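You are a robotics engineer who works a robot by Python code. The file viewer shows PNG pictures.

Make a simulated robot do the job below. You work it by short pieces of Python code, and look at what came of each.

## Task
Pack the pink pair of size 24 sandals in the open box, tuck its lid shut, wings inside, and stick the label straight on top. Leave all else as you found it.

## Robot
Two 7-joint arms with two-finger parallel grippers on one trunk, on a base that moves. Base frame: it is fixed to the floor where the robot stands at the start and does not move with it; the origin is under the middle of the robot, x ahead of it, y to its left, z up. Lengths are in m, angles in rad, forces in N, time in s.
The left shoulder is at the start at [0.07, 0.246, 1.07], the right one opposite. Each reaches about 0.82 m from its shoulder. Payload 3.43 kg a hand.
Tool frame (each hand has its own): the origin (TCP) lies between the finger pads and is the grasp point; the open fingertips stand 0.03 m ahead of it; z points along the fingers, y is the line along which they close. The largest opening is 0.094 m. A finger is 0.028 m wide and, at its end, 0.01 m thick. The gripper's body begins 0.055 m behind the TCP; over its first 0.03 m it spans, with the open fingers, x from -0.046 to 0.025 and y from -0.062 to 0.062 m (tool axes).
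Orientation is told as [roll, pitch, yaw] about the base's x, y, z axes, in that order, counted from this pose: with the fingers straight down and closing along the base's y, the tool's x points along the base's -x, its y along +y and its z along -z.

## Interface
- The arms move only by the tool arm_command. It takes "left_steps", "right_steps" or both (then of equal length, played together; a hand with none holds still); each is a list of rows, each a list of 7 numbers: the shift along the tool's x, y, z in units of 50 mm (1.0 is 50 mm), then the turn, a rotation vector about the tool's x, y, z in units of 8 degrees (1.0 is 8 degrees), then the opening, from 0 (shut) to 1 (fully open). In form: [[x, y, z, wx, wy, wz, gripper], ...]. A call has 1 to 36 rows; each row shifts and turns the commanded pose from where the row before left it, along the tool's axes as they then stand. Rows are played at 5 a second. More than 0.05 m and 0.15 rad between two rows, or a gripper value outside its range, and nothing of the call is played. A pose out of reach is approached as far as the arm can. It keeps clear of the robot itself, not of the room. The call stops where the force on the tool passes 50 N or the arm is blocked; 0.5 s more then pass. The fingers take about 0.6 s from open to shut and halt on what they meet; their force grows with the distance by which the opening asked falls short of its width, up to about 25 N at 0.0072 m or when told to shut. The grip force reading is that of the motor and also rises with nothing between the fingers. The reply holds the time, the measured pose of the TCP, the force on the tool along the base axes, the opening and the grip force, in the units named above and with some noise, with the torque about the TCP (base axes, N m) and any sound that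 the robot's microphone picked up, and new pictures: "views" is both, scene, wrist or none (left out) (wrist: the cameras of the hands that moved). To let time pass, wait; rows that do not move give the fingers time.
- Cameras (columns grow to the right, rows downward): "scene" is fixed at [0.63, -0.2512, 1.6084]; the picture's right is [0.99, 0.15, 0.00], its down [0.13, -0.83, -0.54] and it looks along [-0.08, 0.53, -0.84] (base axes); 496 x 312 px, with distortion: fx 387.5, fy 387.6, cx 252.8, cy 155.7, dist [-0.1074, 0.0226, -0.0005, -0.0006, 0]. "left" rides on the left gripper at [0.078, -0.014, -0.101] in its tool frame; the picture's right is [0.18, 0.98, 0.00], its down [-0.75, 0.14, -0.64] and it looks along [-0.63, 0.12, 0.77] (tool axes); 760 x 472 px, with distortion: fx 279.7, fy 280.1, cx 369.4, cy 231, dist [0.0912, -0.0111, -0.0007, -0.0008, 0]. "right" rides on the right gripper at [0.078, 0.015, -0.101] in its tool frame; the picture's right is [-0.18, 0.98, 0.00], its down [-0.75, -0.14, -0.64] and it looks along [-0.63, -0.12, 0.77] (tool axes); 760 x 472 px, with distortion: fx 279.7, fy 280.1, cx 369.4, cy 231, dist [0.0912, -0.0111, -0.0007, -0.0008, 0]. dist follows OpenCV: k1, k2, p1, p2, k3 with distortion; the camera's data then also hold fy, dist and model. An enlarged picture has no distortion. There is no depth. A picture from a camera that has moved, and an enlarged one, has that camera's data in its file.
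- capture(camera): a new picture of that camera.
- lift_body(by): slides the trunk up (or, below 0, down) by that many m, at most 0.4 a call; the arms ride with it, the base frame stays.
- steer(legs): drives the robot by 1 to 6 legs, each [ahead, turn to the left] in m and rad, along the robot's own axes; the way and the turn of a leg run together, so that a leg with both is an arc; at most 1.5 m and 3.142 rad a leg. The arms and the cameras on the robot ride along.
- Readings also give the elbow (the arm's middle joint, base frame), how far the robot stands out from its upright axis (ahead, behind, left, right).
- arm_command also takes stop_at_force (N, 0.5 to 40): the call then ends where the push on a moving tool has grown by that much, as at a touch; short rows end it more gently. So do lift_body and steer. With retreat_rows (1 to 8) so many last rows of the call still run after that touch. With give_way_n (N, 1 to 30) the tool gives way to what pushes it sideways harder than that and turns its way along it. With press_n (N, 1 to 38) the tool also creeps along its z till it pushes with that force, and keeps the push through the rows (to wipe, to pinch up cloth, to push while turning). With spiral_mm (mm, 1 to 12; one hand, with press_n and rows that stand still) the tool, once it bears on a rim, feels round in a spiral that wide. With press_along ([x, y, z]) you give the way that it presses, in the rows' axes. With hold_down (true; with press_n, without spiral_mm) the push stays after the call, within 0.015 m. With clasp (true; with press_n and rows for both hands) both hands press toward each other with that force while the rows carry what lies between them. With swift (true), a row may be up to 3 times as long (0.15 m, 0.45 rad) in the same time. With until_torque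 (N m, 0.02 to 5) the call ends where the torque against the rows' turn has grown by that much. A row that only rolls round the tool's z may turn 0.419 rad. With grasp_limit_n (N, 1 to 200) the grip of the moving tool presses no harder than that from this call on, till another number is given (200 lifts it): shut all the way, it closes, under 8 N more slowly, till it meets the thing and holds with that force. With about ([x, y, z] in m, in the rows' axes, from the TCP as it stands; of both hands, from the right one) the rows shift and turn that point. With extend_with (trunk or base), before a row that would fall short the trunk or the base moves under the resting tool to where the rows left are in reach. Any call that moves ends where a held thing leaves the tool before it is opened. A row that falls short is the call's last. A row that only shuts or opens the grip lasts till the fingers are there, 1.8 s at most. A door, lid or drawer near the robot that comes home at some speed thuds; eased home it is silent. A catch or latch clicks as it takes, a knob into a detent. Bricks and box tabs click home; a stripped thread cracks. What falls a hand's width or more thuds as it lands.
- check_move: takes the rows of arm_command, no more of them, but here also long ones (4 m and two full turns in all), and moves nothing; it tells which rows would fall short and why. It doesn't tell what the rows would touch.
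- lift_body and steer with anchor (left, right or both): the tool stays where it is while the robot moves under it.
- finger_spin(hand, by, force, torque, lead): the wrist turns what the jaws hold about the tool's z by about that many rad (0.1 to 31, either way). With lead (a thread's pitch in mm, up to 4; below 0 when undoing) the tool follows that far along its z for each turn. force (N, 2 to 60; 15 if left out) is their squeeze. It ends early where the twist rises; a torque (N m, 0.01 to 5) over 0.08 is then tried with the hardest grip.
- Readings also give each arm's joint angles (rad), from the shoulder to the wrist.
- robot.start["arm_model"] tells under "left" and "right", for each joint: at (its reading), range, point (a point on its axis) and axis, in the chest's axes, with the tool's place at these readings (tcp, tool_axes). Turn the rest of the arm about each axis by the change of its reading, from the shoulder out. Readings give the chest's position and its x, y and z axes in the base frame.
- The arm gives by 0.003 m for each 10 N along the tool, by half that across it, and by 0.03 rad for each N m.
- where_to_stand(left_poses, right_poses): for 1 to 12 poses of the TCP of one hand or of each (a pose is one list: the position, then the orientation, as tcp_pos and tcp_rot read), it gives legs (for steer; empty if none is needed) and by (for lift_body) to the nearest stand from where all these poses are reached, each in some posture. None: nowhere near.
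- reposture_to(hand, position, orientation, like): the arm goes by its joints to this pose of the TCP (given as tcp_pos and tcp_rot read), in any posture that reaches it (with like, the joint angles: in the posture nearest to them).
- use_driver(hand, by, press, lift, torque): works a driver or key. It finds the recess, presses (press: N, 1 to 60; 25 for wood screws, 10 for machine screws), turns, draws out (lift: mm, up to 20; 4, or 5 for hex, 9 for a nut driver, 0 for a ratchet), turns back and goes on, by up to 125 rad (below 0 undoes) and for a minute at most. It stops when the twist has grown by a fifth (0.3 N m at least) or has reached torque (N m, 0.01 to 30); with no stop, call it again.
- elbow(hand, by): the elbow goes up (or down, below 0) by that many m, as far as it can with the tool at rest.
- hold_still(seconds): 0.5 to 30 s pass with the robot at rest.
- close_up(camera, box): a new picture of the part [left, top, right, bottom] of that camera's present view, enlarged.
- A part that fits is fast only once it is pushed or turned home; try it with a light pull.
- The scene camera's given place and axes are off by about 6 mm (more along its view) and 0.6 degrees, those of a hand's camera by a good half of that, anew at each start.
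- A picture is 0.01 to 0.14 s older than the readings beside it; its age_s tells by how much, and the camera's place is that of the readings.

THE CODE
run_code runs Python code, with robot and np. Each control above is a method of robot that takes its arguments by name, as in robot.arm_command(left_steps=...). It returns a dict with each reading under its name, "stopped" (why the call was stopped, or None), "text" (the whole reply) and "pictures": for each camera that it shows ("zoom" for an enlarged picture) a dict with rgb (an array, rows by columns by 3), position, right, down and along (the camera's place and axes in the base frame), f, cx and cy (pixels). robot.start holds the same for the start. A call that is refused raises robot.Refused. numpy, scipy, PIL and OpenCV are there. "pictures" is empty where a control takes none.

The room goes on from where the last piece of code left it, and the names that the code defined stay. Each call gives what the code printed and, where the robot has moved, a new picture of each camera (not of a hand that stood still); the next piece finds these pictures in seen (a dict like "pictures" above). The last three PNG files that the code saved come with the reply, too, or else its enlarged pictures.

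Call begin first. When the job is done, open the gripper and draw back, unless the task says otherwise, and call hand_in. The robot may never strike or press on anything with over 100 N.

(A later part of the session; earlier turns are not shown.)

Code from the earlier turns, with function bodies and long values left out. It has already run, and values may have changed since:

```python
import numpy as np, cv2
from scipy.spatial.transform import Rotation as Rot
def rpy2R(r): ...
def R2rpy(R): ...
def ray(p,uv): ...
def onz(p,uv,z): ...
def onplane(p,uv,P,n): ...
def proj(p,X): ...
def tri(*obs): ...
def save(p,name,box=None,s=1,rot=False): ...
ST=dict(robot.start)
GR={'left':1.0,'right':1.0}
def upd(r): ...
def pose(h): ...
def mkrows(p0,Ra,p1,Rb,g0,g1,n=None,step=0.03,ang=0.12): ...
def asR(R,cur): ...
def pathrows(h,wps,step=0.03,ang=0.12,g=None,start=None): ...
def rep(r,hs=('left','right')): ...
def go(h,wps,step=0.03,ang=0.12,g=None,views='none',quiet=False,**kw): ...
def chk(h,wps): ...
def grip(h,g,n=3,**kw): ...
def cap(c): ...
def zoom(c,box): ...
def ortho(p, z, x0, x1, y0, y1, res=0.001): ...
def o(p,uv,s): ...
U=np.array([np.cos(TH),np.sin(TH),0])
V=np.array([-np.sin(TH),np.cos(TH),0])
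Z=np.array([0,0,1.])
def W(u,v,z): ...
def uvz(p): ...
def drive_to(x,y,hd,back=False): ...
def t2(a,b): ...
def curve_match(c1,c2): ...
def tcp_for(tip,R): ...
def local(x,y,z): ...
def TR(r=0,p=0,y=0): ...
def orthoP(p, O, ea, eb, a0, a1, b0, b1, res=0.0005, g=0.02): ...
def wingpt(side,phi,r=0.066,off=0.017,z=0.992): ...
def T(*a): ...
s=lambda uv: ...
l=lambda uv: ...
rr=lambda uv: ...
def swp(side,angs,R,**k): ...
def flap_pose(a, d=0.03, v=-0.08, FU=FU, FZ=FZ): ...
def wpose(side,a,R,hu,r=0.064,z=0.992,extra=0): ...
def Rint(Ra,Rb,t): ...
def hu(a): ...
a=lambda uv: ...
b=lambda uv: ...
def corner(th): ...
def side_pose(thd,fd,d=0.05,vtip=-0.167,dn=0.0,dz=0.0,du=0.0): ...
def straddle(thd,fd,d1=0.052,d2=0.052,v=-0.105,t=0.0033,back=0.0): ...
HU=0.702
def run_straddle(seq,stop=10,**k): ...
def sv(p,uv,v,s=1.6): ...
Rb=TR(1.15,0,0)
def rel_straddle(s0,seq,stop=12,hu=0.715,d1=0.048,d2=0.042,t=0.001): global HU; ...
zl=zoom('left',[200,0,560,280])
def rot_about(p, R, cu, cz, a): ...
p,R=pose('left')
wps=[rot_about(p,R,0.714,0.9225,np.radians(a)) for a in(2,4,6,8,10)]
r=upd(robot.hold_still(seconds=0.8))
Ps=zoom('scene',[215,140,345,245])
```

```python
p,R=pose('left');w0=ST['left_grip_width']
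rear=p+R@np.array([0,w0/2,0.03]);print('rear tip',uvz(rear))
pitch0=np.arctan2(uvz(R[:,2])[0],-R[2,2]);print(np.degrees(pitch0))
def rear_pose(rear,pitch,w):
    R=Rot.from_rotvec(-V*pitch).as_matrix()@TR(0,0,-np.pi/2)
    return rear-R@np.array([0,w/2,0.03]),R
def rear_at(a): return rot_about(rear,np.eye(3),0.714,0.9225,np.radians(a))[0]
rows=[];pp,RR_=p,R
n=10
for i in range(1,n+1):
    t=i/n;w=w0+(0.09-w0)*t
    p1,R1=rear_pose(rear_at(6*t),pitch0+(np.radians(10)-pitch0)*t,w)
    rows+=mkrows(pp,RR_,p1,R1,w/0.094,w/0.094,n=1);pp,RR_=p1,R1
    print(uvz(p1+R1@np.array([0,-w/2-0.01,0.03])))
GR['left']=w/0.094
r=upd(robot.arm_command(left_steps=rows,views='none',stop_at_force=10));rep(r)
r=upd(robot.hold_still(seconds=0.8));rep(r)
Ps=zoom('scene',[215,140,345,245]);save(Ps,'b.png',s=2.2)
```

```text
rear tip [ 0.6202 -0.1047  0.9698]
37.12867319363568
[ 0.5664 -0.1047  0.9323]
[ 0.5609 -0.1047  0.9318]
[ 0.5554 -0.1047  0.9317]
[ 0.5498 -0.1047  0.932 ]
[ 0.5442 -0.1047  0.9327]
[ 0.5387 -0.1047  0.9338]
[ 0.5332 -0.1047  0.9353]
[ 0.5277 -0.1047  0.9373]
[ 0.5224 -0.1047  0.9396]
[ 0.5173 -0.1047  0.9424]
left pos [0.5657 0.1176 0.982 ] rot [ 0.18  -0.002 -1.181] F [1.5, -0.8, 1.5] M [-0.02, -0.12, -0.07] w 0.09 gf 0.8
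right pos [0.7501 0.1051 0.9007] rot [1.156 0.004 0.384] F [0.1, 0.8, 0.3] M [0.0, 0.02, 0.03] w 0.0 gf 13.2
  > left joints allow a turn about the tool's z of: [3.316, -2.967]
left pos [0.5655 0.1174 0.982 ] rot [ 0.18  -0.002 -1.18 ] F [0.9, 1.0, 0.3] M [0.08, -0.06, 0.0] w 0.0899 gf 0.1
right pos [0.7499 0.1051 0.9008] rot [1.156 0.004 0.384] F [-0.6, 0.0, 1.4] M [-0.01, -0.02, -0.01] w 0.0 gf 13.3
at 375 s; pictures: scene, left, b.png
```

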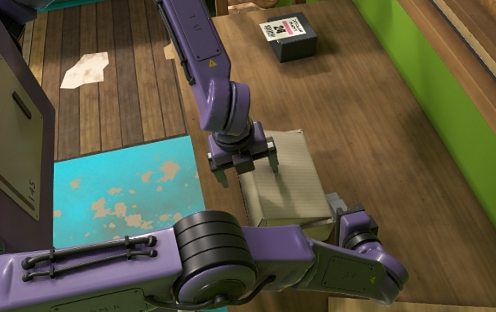

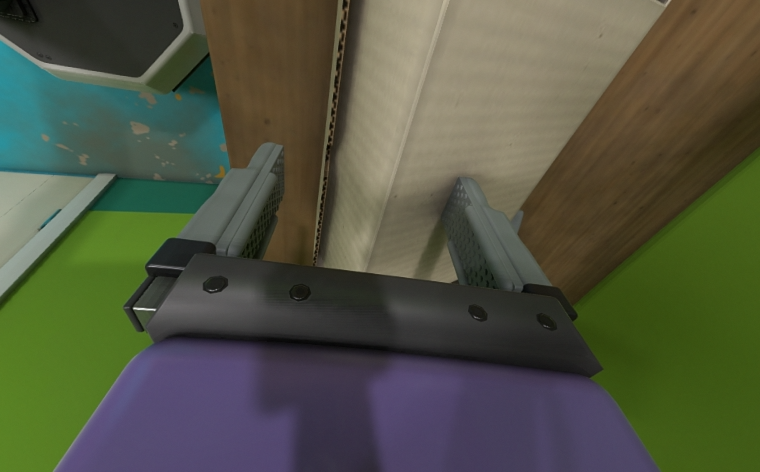

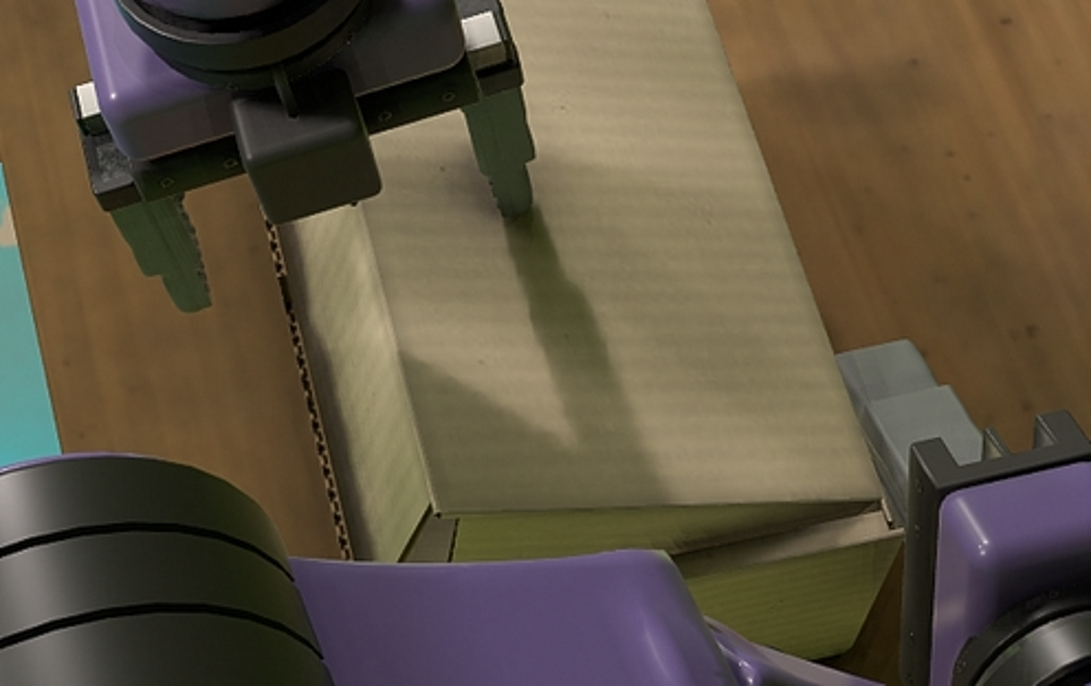

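```python
p,R=pose('right')
r=go('right',[(p+U*0.008,R),(p+U*0.008-R[:,2]*0.11,R),(W(0.62,-0.33,0.96),TR(1.3,0,0.1)),(W(0.585,-0.30,0.94),TR(np.pi/2-0.12,0,0.15))],step=0.015,ang=0.1,stop_at_force=5,quiet=True)
r=grip('right',1.0,n=3)
p,R=pose('left');w0=ST['left_grip_width']
rear=p+R@np.array([0,w0/2,0.03]);print('rear tip',uvz(rear))
wps=[rear_pose(rot_about(rear,np.eye(3),0.710,0.9225,np.radians(a))[0],np.radians(10),w0) for a in(3,6,9,12,15)]
r=go('left',wps,step=0.004,stop_at_force=10)
r=upd(robot.hold_still(seconds=0.8));rep(r)
```

```text
right pos [ 0.6548 -0.0564  0.9389] rot [ 1.449 -0.003  0.537] F [-0.4, -0.4, -0.3] M [-0.02, -0.03, 0.0] w 0.094 gf 0.0
  > right joints allow a turn about the tool's z of: [2.443, -4.538]
rear tip [ 0.6171 -0.1061  0.9603]
left pos [0.5593 0.116  0.9574] rot [ 0.174  0.    -1.183] F [-0.5, 0.0, 0.9] M [0.06, -0.06, -0.03] w 0.0897 gf 0.1
  > left joints allow a turn about the tool's z of: [3.316, -2.793]
left pos [0.5593 0.116  0.9572] rot [ 0.174  0.    -1.183] F [-0.1, -0.4, 1.0] M [0.05, -0.01, 0.01] w 0.0897 gf 0.2
right pos [ 0.6546 -0.0564  0.939 ] rot [ 1.449 -0.003  0.539] F [0.3, 0.0, -0.3] M [-0.01, -0.03, 0.02] w 0.094 gf 0.1
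at 392 s; pictures: scene, right, left
```

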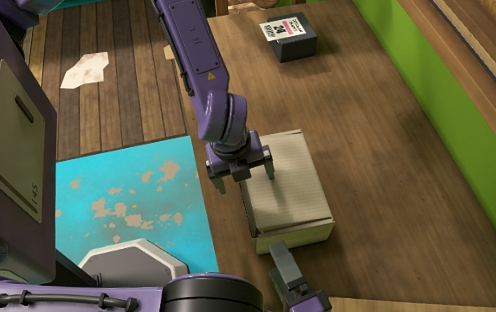

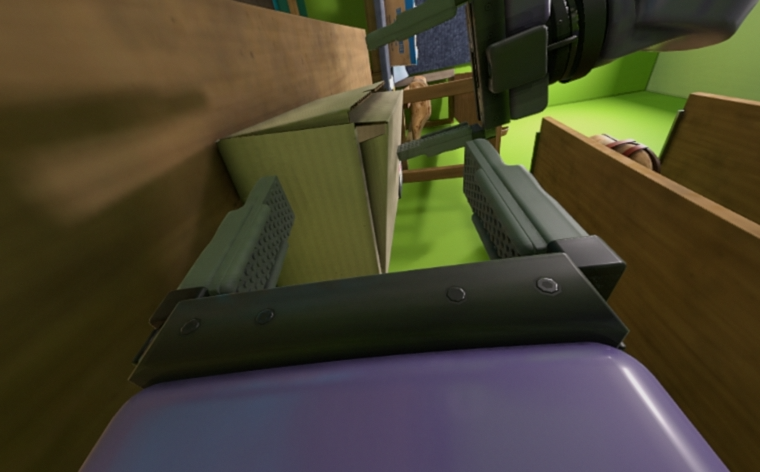

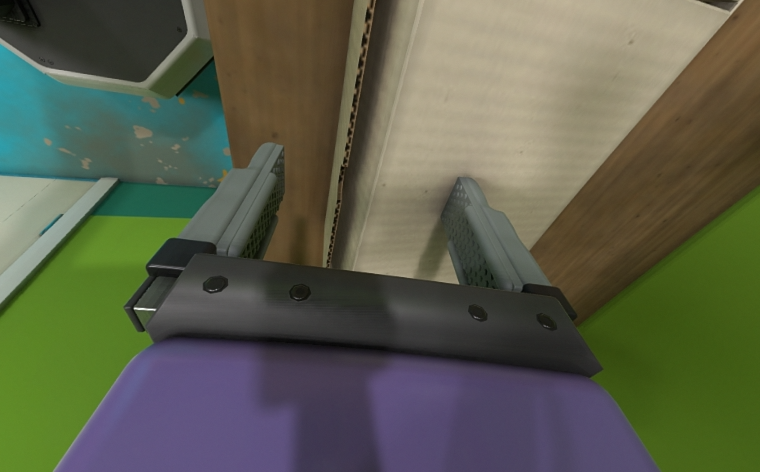

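```python
p,R=pose('left')
r=go('left',[(p-Z*0.018-U*0.001,R)],step=0.0015,stop_at_force=8)
p,R=pose('left');print('rear tip',uvz(p+R@np.array([0,w0/2,0.03])))
r=upd(robot.hold_still(seconds=1.5));rep(r)
zr=zoom('right',[290,60,490,280]);save(zr,'a.png',s=1.5)
Ps=zoom('scene',[215,120,345,265]);save(Ps,'b.png',s=2.2)
```

```text
left pos [0.5584 0.1167 0.9382] rot [ 0.174  0.    -1.183] F [-0.2, 0.5, 1.1] M [0.01, -0.05, 0.01] w 0.0895 gf 0.0
  > left joints allow a turn about the tool's z of: [3.316, -2.793]
rear tip [ 0.6103 -0.104   0.9164]
left pos [0.5585 0.1167 0.9381] rot [ 0.173  0.    -1.183] F [-0.4, 0.7, -0.5] M [0.02, 0.01, 0.04] w 0.0897 gf 0.1
right pos [ 0.6547 -0.0564  0.939 ] rot [ 1.449 -0.003  0.539] F [0.9, -0.4, 0.5] M [0.0, 0.0, 0.01] w 0.094 gf 0.2
at 396 s; pictures: scene, left, a.png, b.png
```

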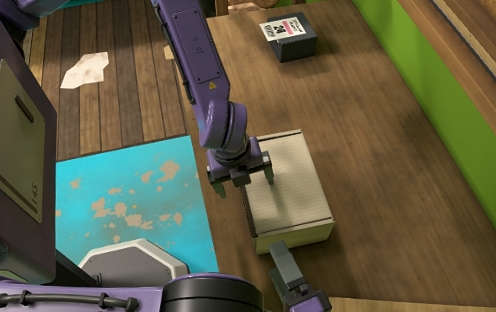

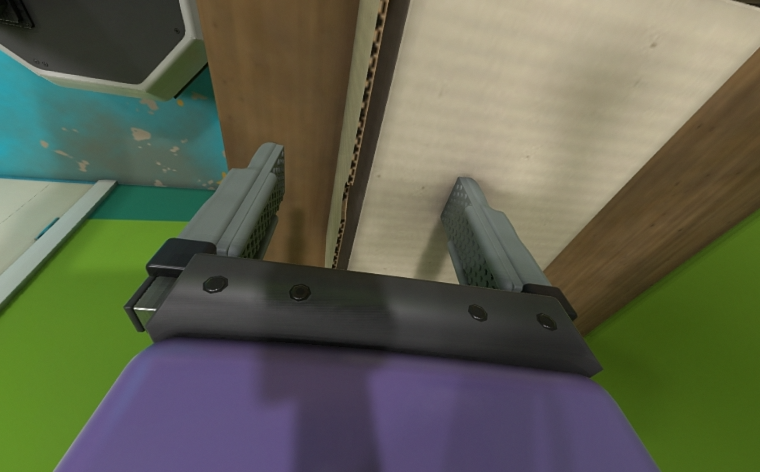

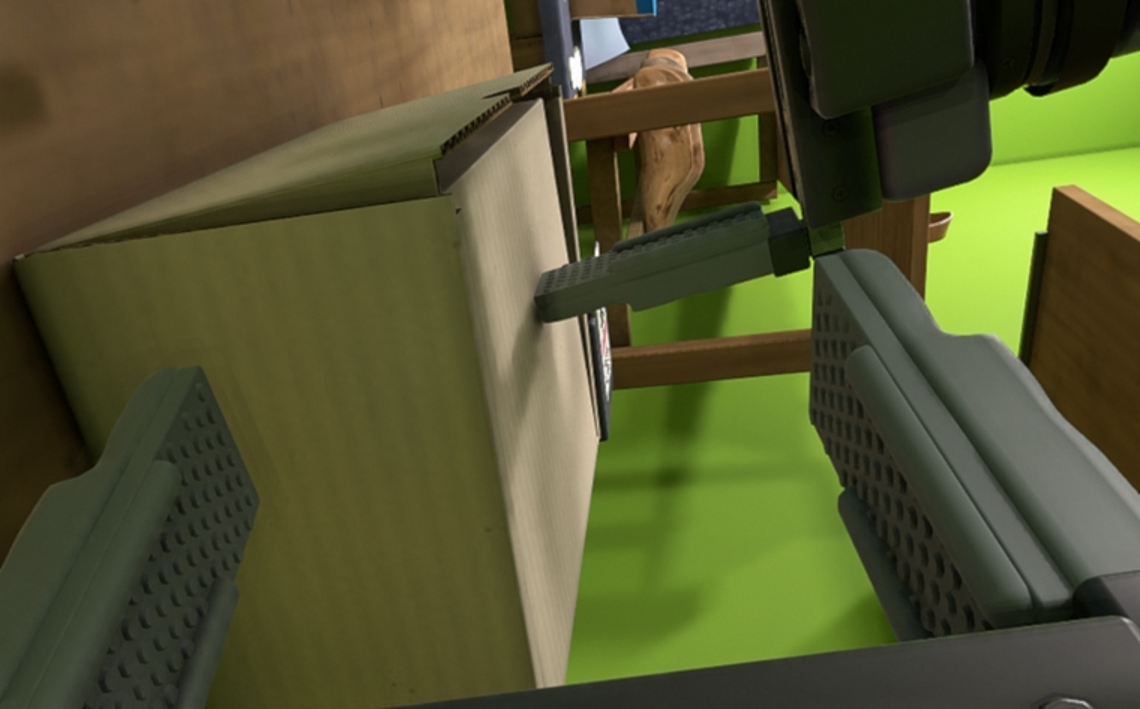

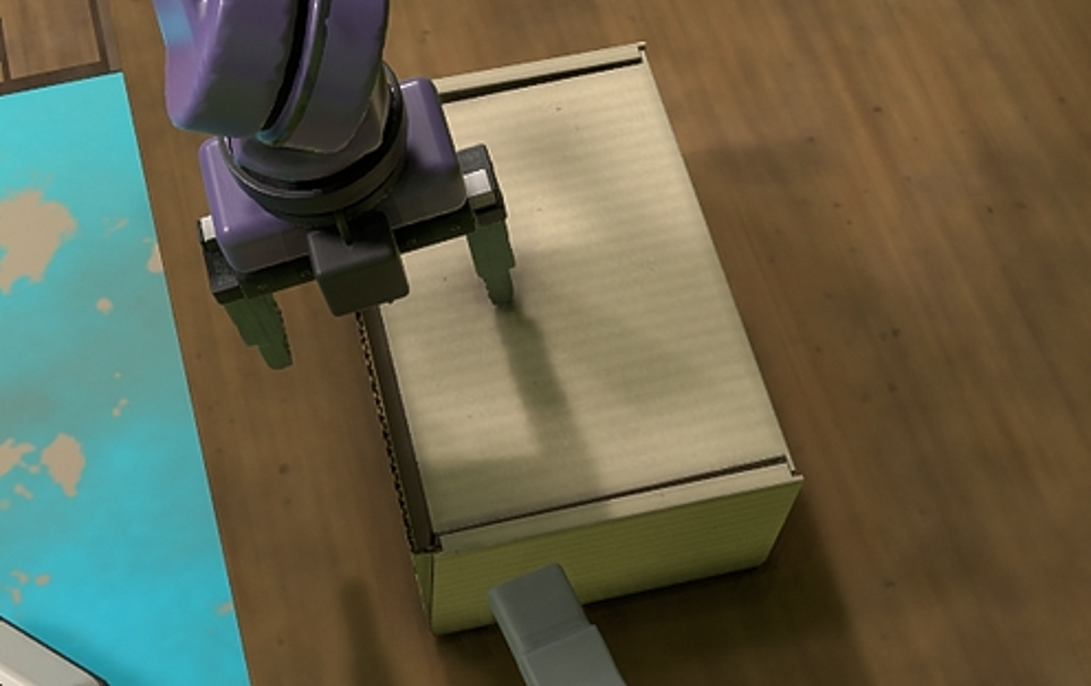

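```python
p,R=pose('left')
r=go('left',[(p+Z*0.045,R)],step=0.004)
r=upd(robot.hold_still(seconds=3));rep(r)
zr=zoom('right',[290,60,490,280]);save(zr,'a.png',s=1.5)
Ps=zoom('scene',[215,120,345,265]);save(Ps,'b.png',s=2.2)
```

```text
left pos [0.5587 0.1168 0.9831] rot [ 0.169  0.    -1.183] F [-0.7, -1.1, -0.6] M [0.0, 0.01, 0.03] w 0.0898 gf 0.1
  > left joints allow a turn about the tool's z of: [3.491, -2.793]
left pos [0.559  0.1168 0.9833] rot [ 0.169  0.    -1.183] F [-0.4, 0.0, -0.4] M [-0.04, 0.02, 0.03] w 0.0898 gf 0.1
right pos [ 0.6549 -0.0564  0.9389] rot [ 1.449 -0.003  0.539] F [-0.3, -0.3, -0.6] M [0.0, 0.0, -0.02] w 0.094 gf 0.1
at 402 s; pictures: scene, left, a.png, b.png
```

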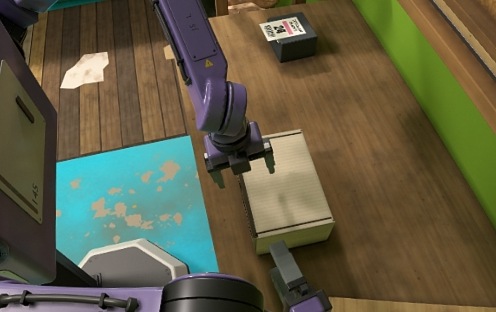

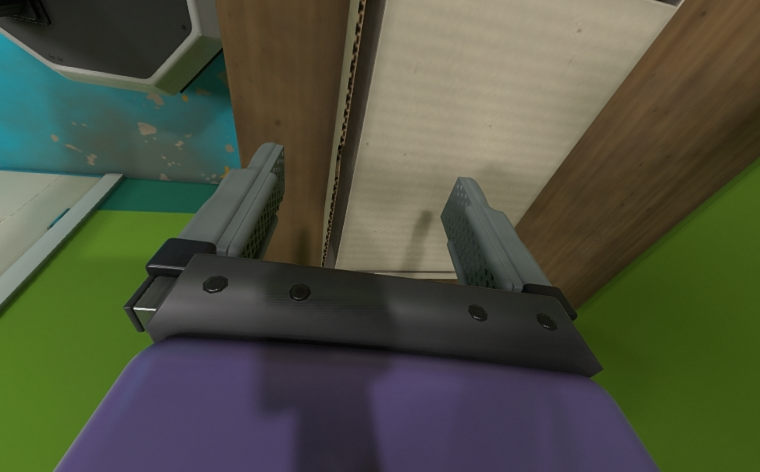

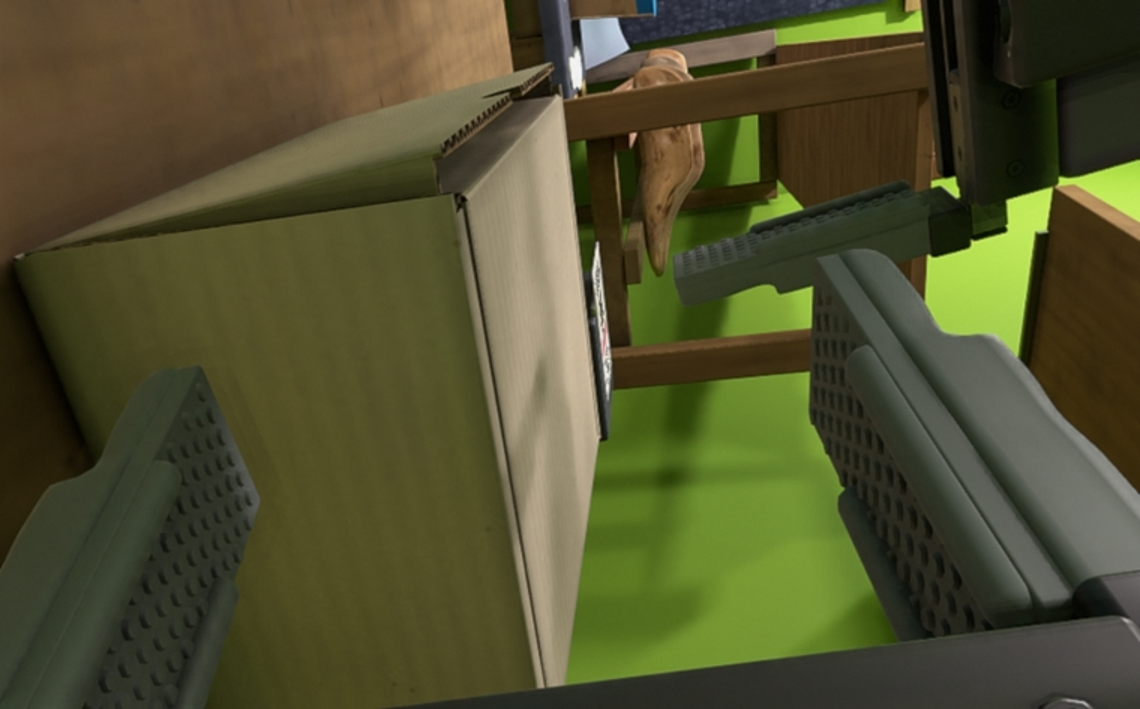

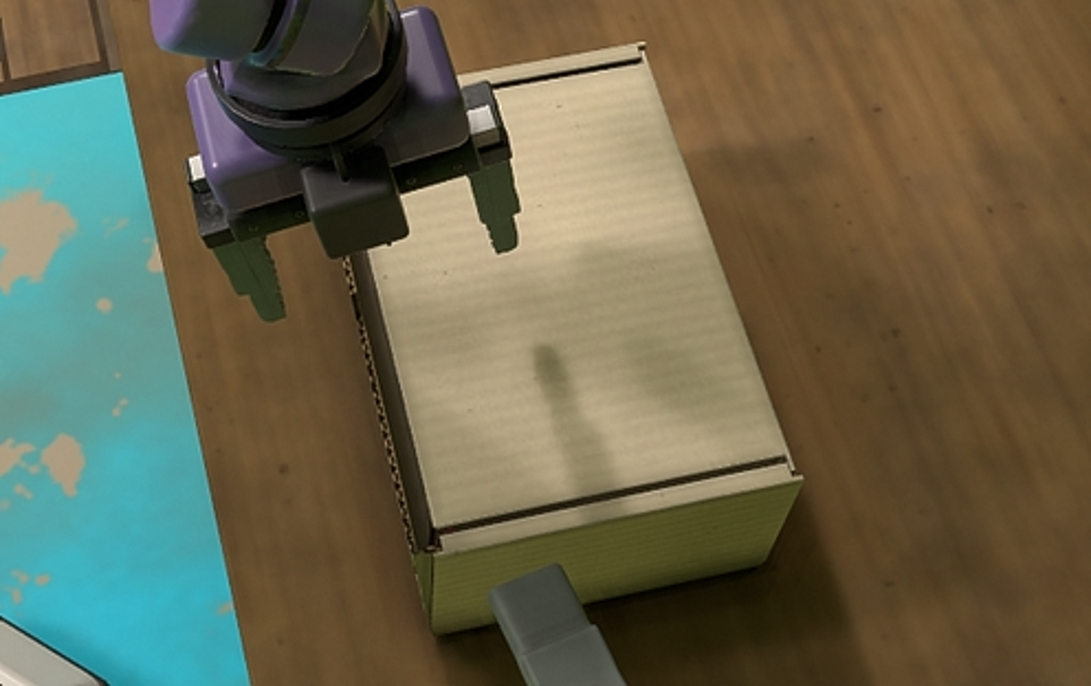

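```python
q=lambda uv,z=0.921:uvz(onz(Ps,(np.array(uv)+0.5)/2.2-0.5,z))
print('BL',q((646,43)),'BR',q((802,477)),'side front',q((433,553)),'wall top',q((412,551)),q((346,260)),'lid FR',q((436,528),0.924))
print('wall top',sv(zr,(437,158),-0.222,1.5),'side',sv(zr,(452,195),-0.226,1.5),'bottom',sv(zr,(15,258),-0.226,1.5),'lid',sv(zr,(466,196),-0.212,1.5),'far',sv(zr,(551,64),-0.003,1.5),sv(zr,(560,95),-0.012,1.5))
```

```text
BL [ 0.7132 -0.0029  0.921 ] BR [ 0.7085 -0.2273  0.921 ] side front [ 0.5548 -0.2231  0.921 ] wall top [ 0.5469 -0.2203  0.921 ] [ 0.5501 -0.0844  0.921 ] lid FR [ 0.5582 -0.2144  0.924 ]
wall top [ 0.5495 -0.222   0.9194] side [ 0.5559 -0.226   0.922 ] bottom [ 0.5558 -0.226   0.8244] lid [ 0.559  -0.212   0.9216] far [ 0.5527 -0.003   0.9184] [ 0.5632 -0.012   0.9214]
at 402 s; pictures: none, as the robot has not moved
```

```python
pS=W(0.7365,-0.1885,0.900)
r=go('right',[(W(0.62,-0.32,0.96),TR(1.3,0,0.1)),(pS-Rb[:,2]*0.10,Rb),(pS,Rb)],g=0.0,step=0.015,ang=0.1,stop_at_force=5,quiet=True)
r=go('right',[(W(0.729,-0.1885,0.900),Rb)],step=0.002,stop_at_force=5)
def front_pose(tip,pitch,w=0.09):
    R=Rot.from_rotvec(-V*pitch).as_matrix()@TR(0,0,-np.pi/2)
    return tip-R@np.array([0,-w/2,0.03]),R
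pt=np.radians(22)
r=go('left',[front_pose(W(0.535,-0.15,0.945),pt),front_pose(W(0.535,-0.15,0.907),pt)],step=0.01,ang=0.08,stop_at_force=5)
```

```text
right pos [0.7452 0.1044 0.8992] rot [ 1.15  -0.004  0.383] F [0.3, -0.1, -0.1] M [0.03, -0.02, -0.01] w 0.0002 gf 16.6
  > right joints allow a turn about the tool's z of: [1.222, -5.061]
left pos [0.5792 0.0738 0.9525] rot [ 0.384  0.001 -1.179] F [-0.4, -0.1, 0.7] M [-0.02, 0.01, -0.02] w 0.0898 gf 0.0
  > left joints allow a turn about the tool's z of: [3.491, -2.094]
at 419 s; pictures: scene, right, left
```

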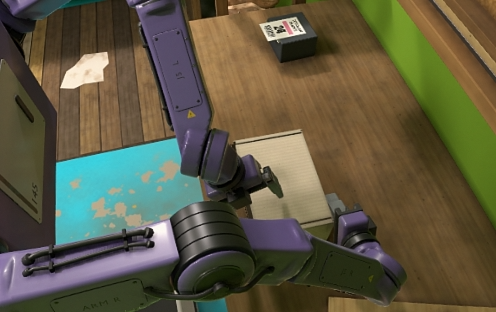

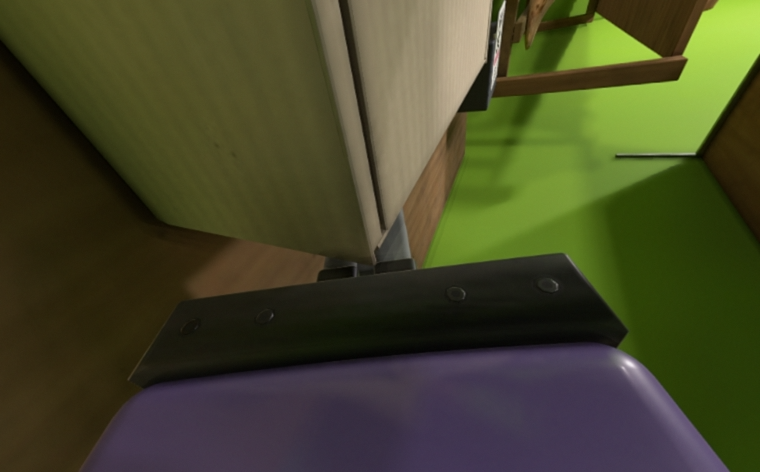

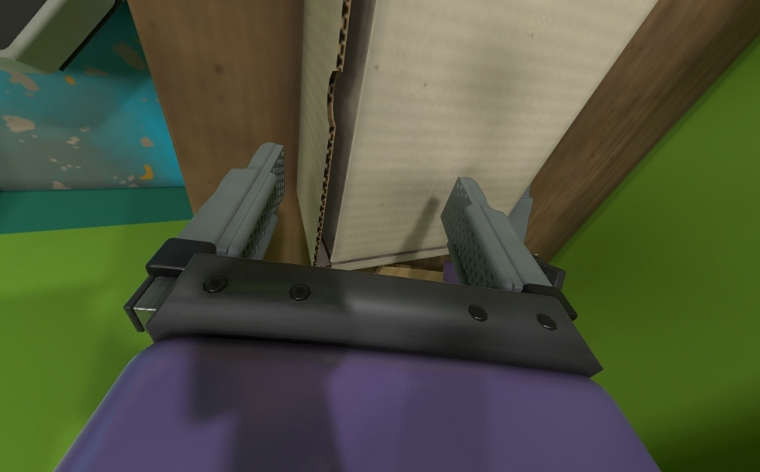

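```python
r=go('left',[front_pose(W(0.54,-0.166,0.907),pt)],step=0.006,stop_at_force=5,quiet=True)
r=go('left',[front_pose(W(0.558,-0.166,0.907),pt)],step=0.0015,stop_at_force=5)
p,R=pose('left');print('front tip',uvz(p+R@np.array([0,-0.045,0.03])))
r=upd(robot.hold_still(seconds=1.5));rep(r)
zl=zoom('left',[220,0,520,280]);save(zl,'a.png')
```

```text
left pos [0.6045 0.0701 0.9515] rot [ 0.381  0.    -1.185] F [-3.3, -0.7, 1.9] M [-0.08, 0.26, -0.09] w 0.0904 gf 1.8
  > left joints allow a turn about the tool's z of: [3.491, -2.094]
front tip [ 0.5553 -0.1644  0.9069]
left pos [0.6048 0.0703 0.9515] rot [ 0.381 -0.001 -1.185] F [-3.6, -1.9, 1.1] M [-0.06, 0.16, -0.04] w 0.0904 gf 1.5
right pos [0.7455 0.104  0.8993] rot [ 1.148 -0.003  0.388] F [2.6, 0.8, 0.0] M [-0.02, -0.02, 0.09] w 0.0002 gf 16.6
at 424 s; pictures: scene, left, a.png
```

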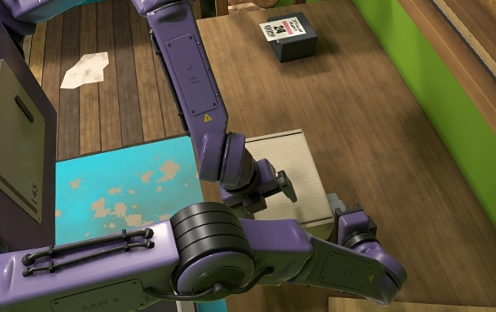

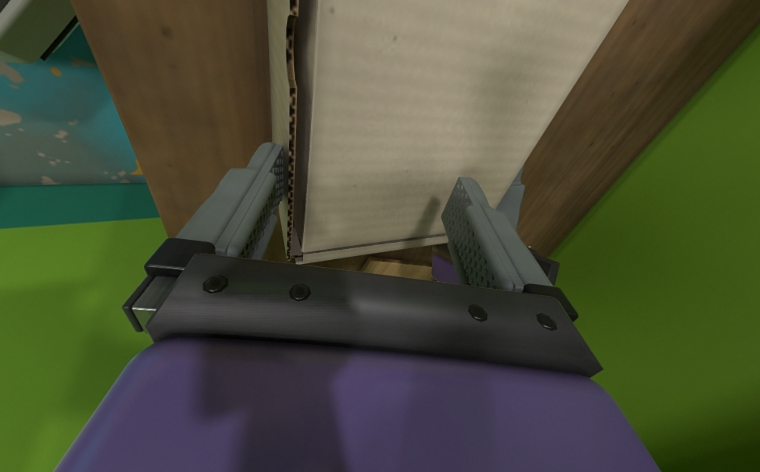

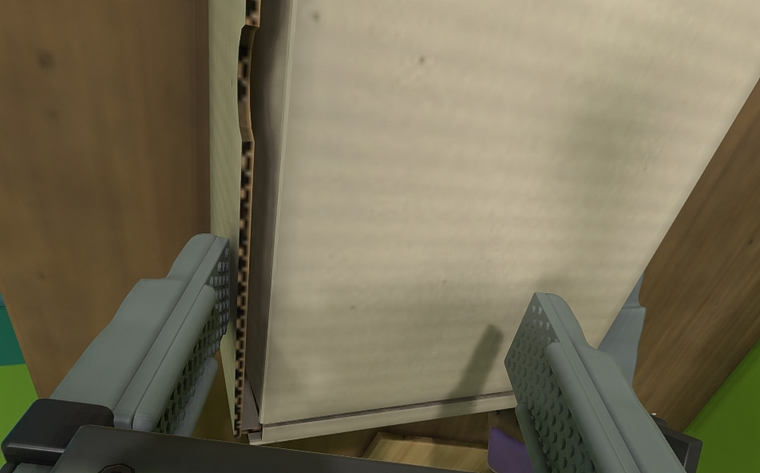

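```python
p,R=pose('left')
r=go('left',[(p+U*0.005,R)],step=0.001,stop_at_force=6)
p,R=pose('left');print('front tip',uvz(p+R@np.array([0,-0.045,0.03])))
r=upd(robot.hold_still(seconds=1.5));rep(r)
zl=zoom('left',[220,0,520,280]);save(zl,'a.png')
r=go('left',[(p-U*0.012,R)],step=0.002)
r=upd(robot.hold_still(seconds=1));rep(r)
zl=zoom('left',[220,0,520,280]);save(zl,'b.png')
```

```text
left pos [0.6103 0.0714 0.9523] rot [ 0.381 -0.001 -1.184] F [-2.8, -1.3, 1.4] M [-0.11, 0.16, -0.05] w 0.0905 gf 1.5
  > left joints allow a turn about the tool's z of: [3.491, -2.094]
front tip [ 0.5611 -0.1655  0.9077]
left pos [0.6104 0.0717 0.9523] rot [ 0.383 -0.006 -1.187] F [-4.4, -2.0, 1.0] M [-0.09, 0.14, -0.05] w 0.0904 gf 1.5
right pos [0.7457 0.1039 0.8993] rot [ 1.148 -0.004  0.385] F [3.2, 1.2, -0.3] M [0.01, 0.04, 0.06] w 0.0002 gf 16.4
left pos [0.6    0.0682 0.9508] rot [ 0.382 -0.001 -1.185] F [-1.0, -0.7, 0.5] M [0.01, -0.01, 0.0] w 0.0897 gf 0.1
  > left joints allow a turn about the tool's z of: [3.491, -2.094]
left pos [0.5999 0.0683 0.9507] rot [ 0.38  -0.001 -1.185] F [-0.2, -0.1, 0.7] M [0.02, -0.02, 0.01] w 0.0897 gf 0.1
right pos [0.7452 0.104  0.899 ] rot [ 1.148 -0.004  0.385] F [-0.7, -0.7, 0.1] M [-0.02, -0.02, -0.01] w 0.0002 gf 16.9
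at 430 s; pictures: scene, left, a.png, b.png
```

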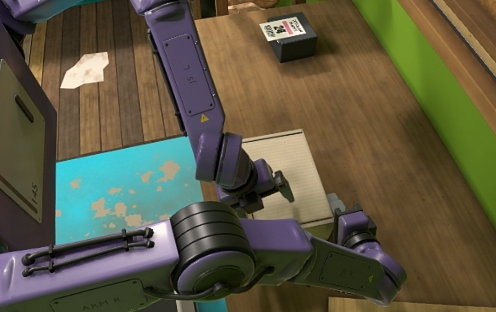

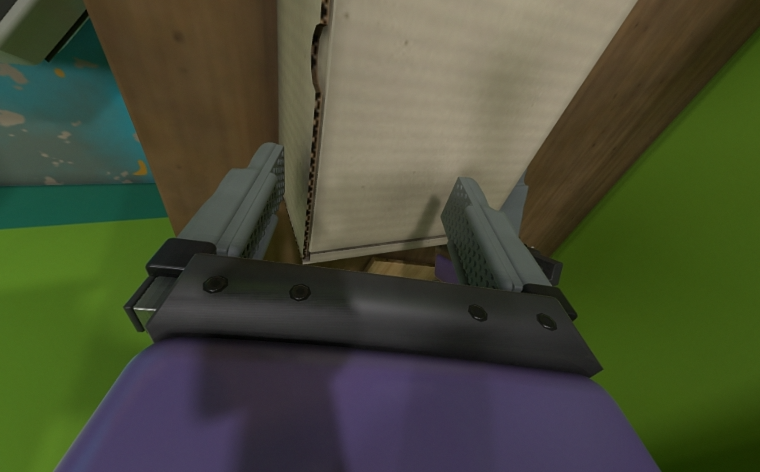

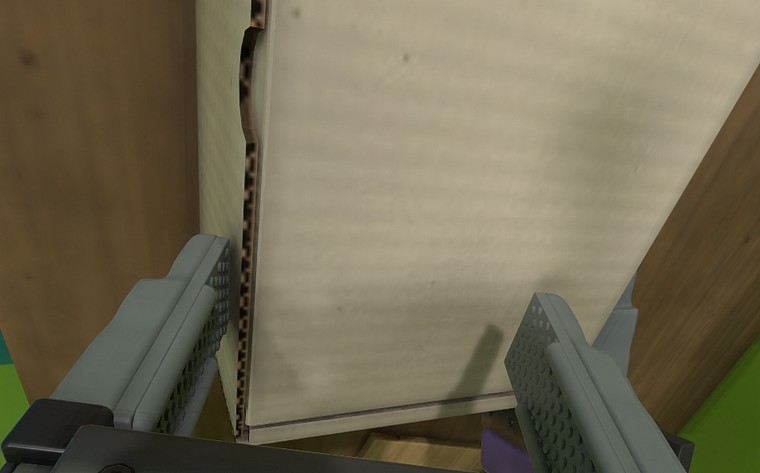

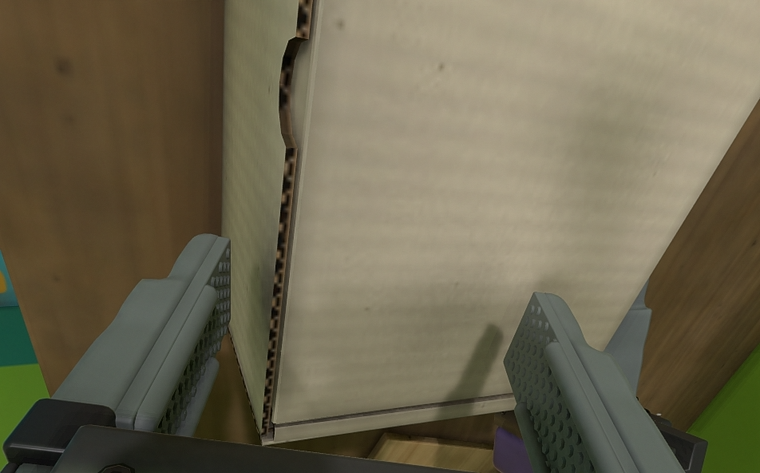

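```python
p,R=pose('left')
r=go('left',[(p-U*0.005+Z*0.07,R),(W(0.57,0.05,1.06),TR(0,-0.3,-0.8)),(W(0.62,0.27,1.06),TR(0,-0.35,0))],step=0.02,ang=0.1,stop_at_force=6,quiet=True)
p,R=pose('right')
r=go('right',[(p+U*0.008,R),(p+U*0.008-R[:,2]*0.11,R),(W(0.62,-0.33,0.98),TR(1.2,0,0.1)),(W(0.57,-0.30,1.02),TR(0.6,-0.1,0))],step=0.015,ang=0.1,stop_at_force=5,quiet=True)
r=grip('right',1.0,n=3);r=grip('left',1.0,n=2)
LB1=cap('left')
```

```text
right pos [ 0.641  -0.0619  1.02  ] rot [ 0.6   -0.102  0.387] F [0.2, -0.1, 0.4] M [0.02, 0.0, -0.02] w 0.0939 gf 0.0
  > right joints allow a turn about the tool's z of: [0.175, -5.236]
left pos [0.4704 0.4821 1.0616] rot [-0.003 -0.355  0.389] F [0.7, 0.4, -0.1] M [-0.01, -0.01, 0.03] w 0.0935 gf 0.1
  > left joints allow a turn about the tool's z of: [4.014, -3.84]
at 467 s; pictures: scene, right, left
```

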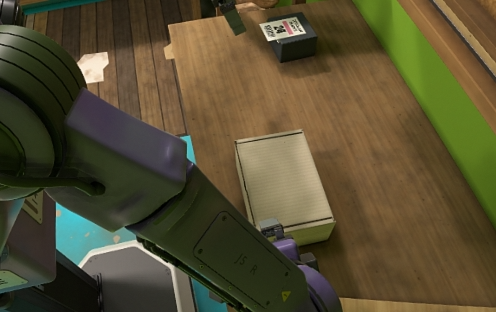

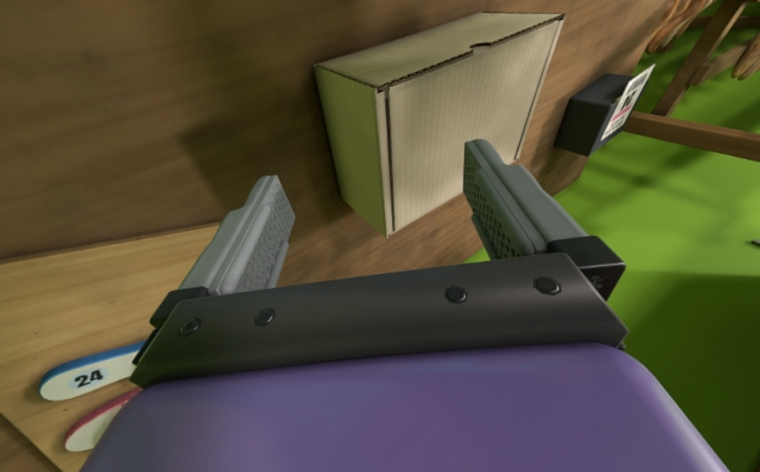

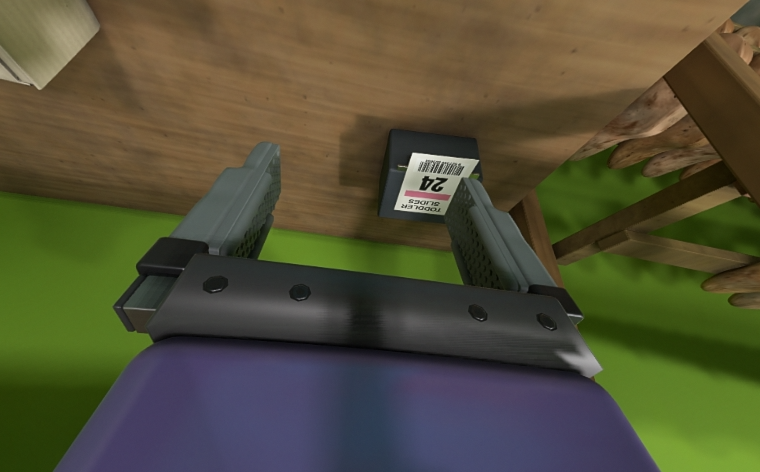

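```python
r=go('left',[(W(0.66,0.34,1.02),TR(0,-0.45,0))],step=0.02,quiet=True)
zA=zoom('left',[270,70,480,230]);save(zA,'a.png',s=1.5)
r=go('left',[(W(0.69,0.26,0.97),TR(0.3,-0.6,0.35))],step=0.02,ang=0.1)
LB2=cap('left')
print(uvz(ST['left_elbow']))
```

```text
left pos [0.5383 0.5024 0.9704] rot [ 0.292 -0.601  0.743] F [-0.2, 0.0, 0.8] M [-0.01, -0.01, 0.02] w 0.0935 gf 0.1
  > left joints allow a turn about the tool's z of: [4.887, -1.047]
[0.3873 0.2988 1.3401]
at 470 s; pictures: scene, left, a.png
```

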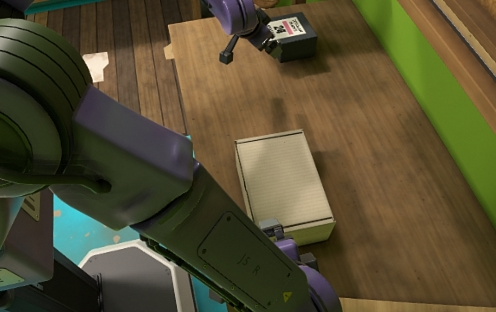

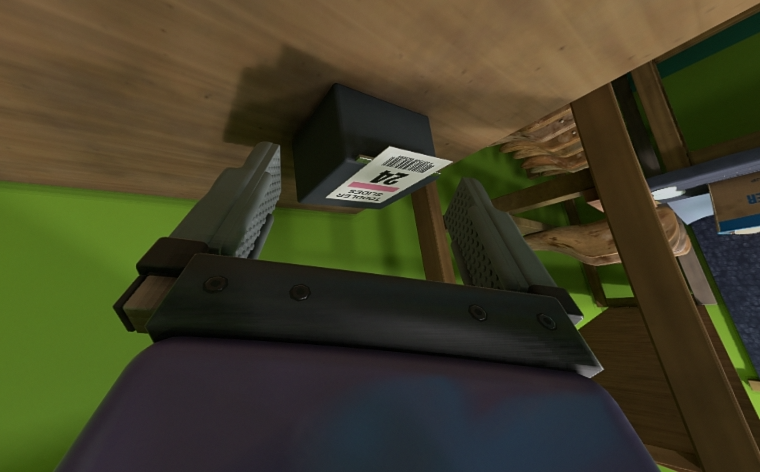

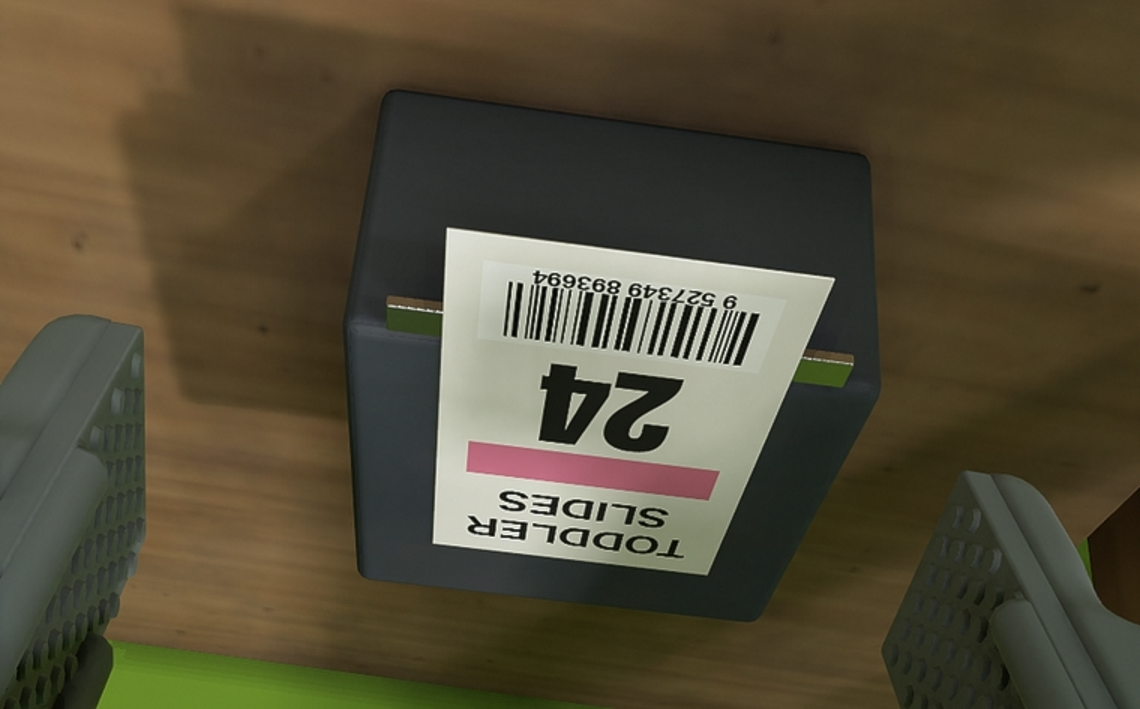

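```python
zB=zoom('left',[280,70,480,225]);save(zB,'a.png',s=1.5)
zS=zoom('scene',[250,5,330,70]);save(zS,'b.png',s=2)
```

```text
at 470 s; pictures: a.png, b.png
```

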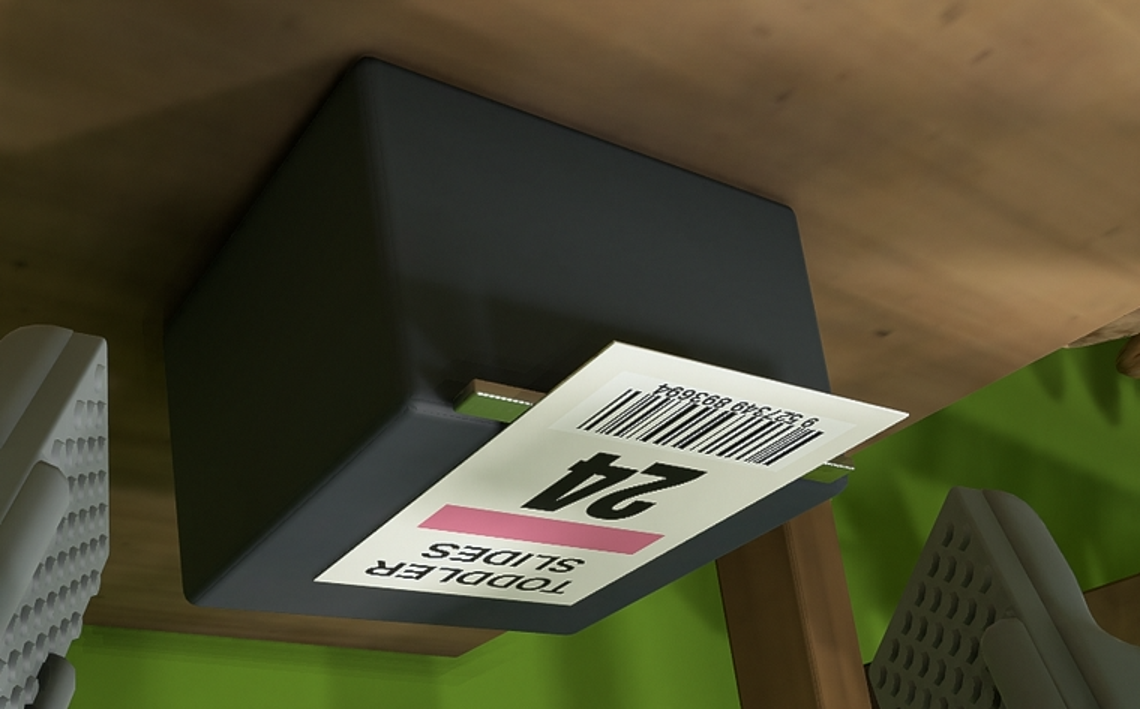

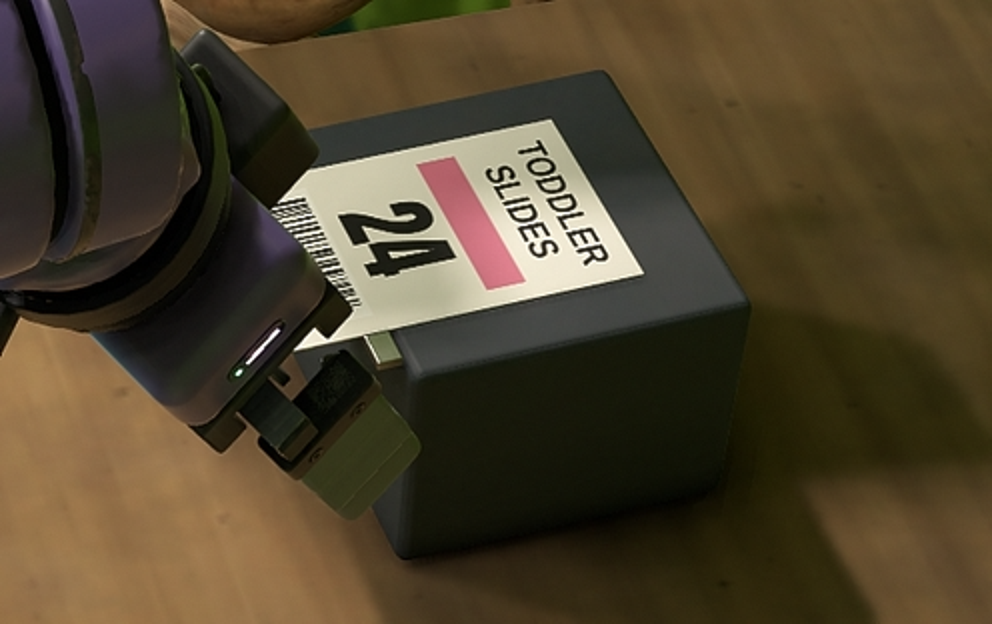

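```python
a=lambda uv:o(zA,uv,1.5);b=lambda uv:o(zB,uv,1.5);s=lambda uv:o(zS,uv,2)
LAB={}
for k,pa,pb in[('near R',(447,228),(615,341)),('near L',(835,278),(909,414)),('far R',(433,544),(314,581)),('far L',(707,575),(572,605)),('bar R top front',(387,305),(476,392)),('bar L top front',(853,364),(855,468)),('disp top R',(345,322),(408,405)),('disp bottom R',(390,90),(365,56)),('disp far R',(359,576),(188,602))]:
    LAB[k]=T(a(pa),b(pb));print(k,LAB[k])
print(T(a((433,544)),b((314,581)),s((644,275))),T(a((707,575)),b((572,605)),s((551,120))))
```

```text
near R (array([0.7275, 0.3262, 0.8951]), [0.0002, 0.0002])
near L (array([0.7226, 0.4007, 0.8944]), [0.0, 0.0])
far R (array([0.8393, 0.3342, 0.8952]), [0.0004, 0.0004])
far L (array([0.8339, 0.4085, 0.8948]), [0.0004, 0.0004])
bar R top front (array([0.7521, 0.3163, 0.8943]), [0.0002, 0.0002])
bar L top front (array([0.7456, 0.4139, 0.8935]), [0.0001, 0.0001])
disp top R (array([0.7603, 0.3078, 0.8942]), [0.0003, 0.0003])
disp bottom R (array([0.7616, 0.3085, 0.8227]), [0.0002, 0.0002])
disp far R (array([0.8653, 0.3152, 0.8934]), [0.0005, 0.0005])
(array([0.8371, 0.3326, 0.8948]), [0.0023, 0.001, 0.0033]) (array([0.8306, 0.4061, 0.8953]), [0.0023, 0.0006, 0.0027])
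at 470 s; pictures: none, as the robot has not moved
```

```python
def labR(pitch_down,yaw):
    return Rot.from_rotvec(Z*yaw).as_matrix()@Rot.from_rotvec(-V*(np.pi/2-pitch_down)).as_matrix()@TR(0,0,-np.pi/2)
yawL=np.radians(3.9)
Rl=labR(0,yawL);print(uvz(Rl[:,0]),uvz(Rl[:,1]),uvz(Rl[:,2]))
edge=W(0.725,0.3635,0.8947)
def lab_tcp(depth): return edge+Rl[:,2]*(depth-0.03)
wp=[(W(0.64,0.30,1.0),labR(0.7,0.05)),(lab_tcp(-0.035)+Z*0.05,labR(0.1,yawL)),(lab_tcp(-0.025),Rl)]
c=chk('left',wp+[(lab_tcp(0.02),Rl),(lab_tcp(-0.03)+Z*0.1,Rl),(W(0.565,-0.114,1.0),labR(0.15,0)),(W(0.565,-0.114,0.945),labR(0.15,0))])
if 'every row' in c['text']:
    r=go('left',wp[:2],g=0.2,step=0.02,ang=0.1,stop_at_force=5);print(uvz(ST['left_elbow']),ST['left_joint angles'])
```

```text
[-0.068   0.9977  0.    ] [ 0. -0.  1.] [ 0.9977  0.068  -0.    ]
left hand would fall short: row 12, 13, 15, 16, 17, 18, 19, 20 (row 12: joint 1 at its end (1 is at the shoulder); short by 0.046 m and 0.0 rad; another posture of the arm reaches the last pose; with extend_with the robot looks for a place from which the rows are in reach)
at 470 s; pictures: scene
```

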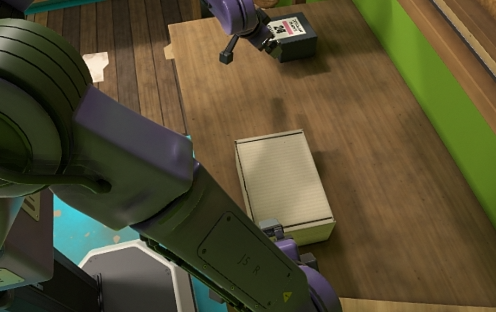

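```python
base=wp+[(lab_tcp(0.02),Rl),(lab_tcp(-0.01)+Z*0.06,Rl)]
chk('left',base)
for uu,zz_,pd in[(0.68,1.0,0.15),(0.66,0.98,0.3),(0.70,0.98,0.2)]:
    print(uu,zz_,pd)
    chk('left',base+[(W(uu,0.15,zz_),labR(pd,0)),(W(uu-0.03,-0.114,zz_),labR(pd,0)),(W(0.568,-0.114,0.95),labR(0.18,0))])
print(robot.where_to_stand(left_poses=[list(W(0.568,-0.114,0.95))+list(R2rpy(labR(0.18,0)))])['text'])
```

```text
left hand would fall short: row 12, 13 (row 12: joint 1 at its end (1 is at the shoulder); short by 0.046 m and 0.0 rad; another posture of the arm reaches the last pose; with extend_with the robot looks for a place from which the rows are in reach)
0.68 1.0 0.15
left hand would fall short: row 12, 13, 14, 15, 16, 17, 18, 19, 20 (row 12: joint 1 at its end (1 is at the shoulder); short by 0.046 m and 0.0 rad; another posture of the arm reaches the last pose; with extend_with the robot looks for a place from which the rows are in reach)
0.66 0.98 0.3
left hand would fall short: row 12, 13, 14, 15, 16, 17, 18, 19, 20 (row 12: joint 1 at its end (1 is at the shoulder); short by 0.046 m and 0.0 rad; another posture of the arm reaches the last pose; with extend_with the robot looks for a place from which the rows are in reach)
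0.7 0.98 0.2
left hand would fall short: row 12, 13, 14, 15, 16, 17, 18, 19, 20, 21 (row 12: joint 1 at its end (1 is at the shoulder); short by 0.046 m and 0.0 rad; another posture of the arm reaches the last pose; with extend_with the robot looks for a place from which the rows are in reach)
legs: []
by: 0.0
at 470 s; pictures: scene
```

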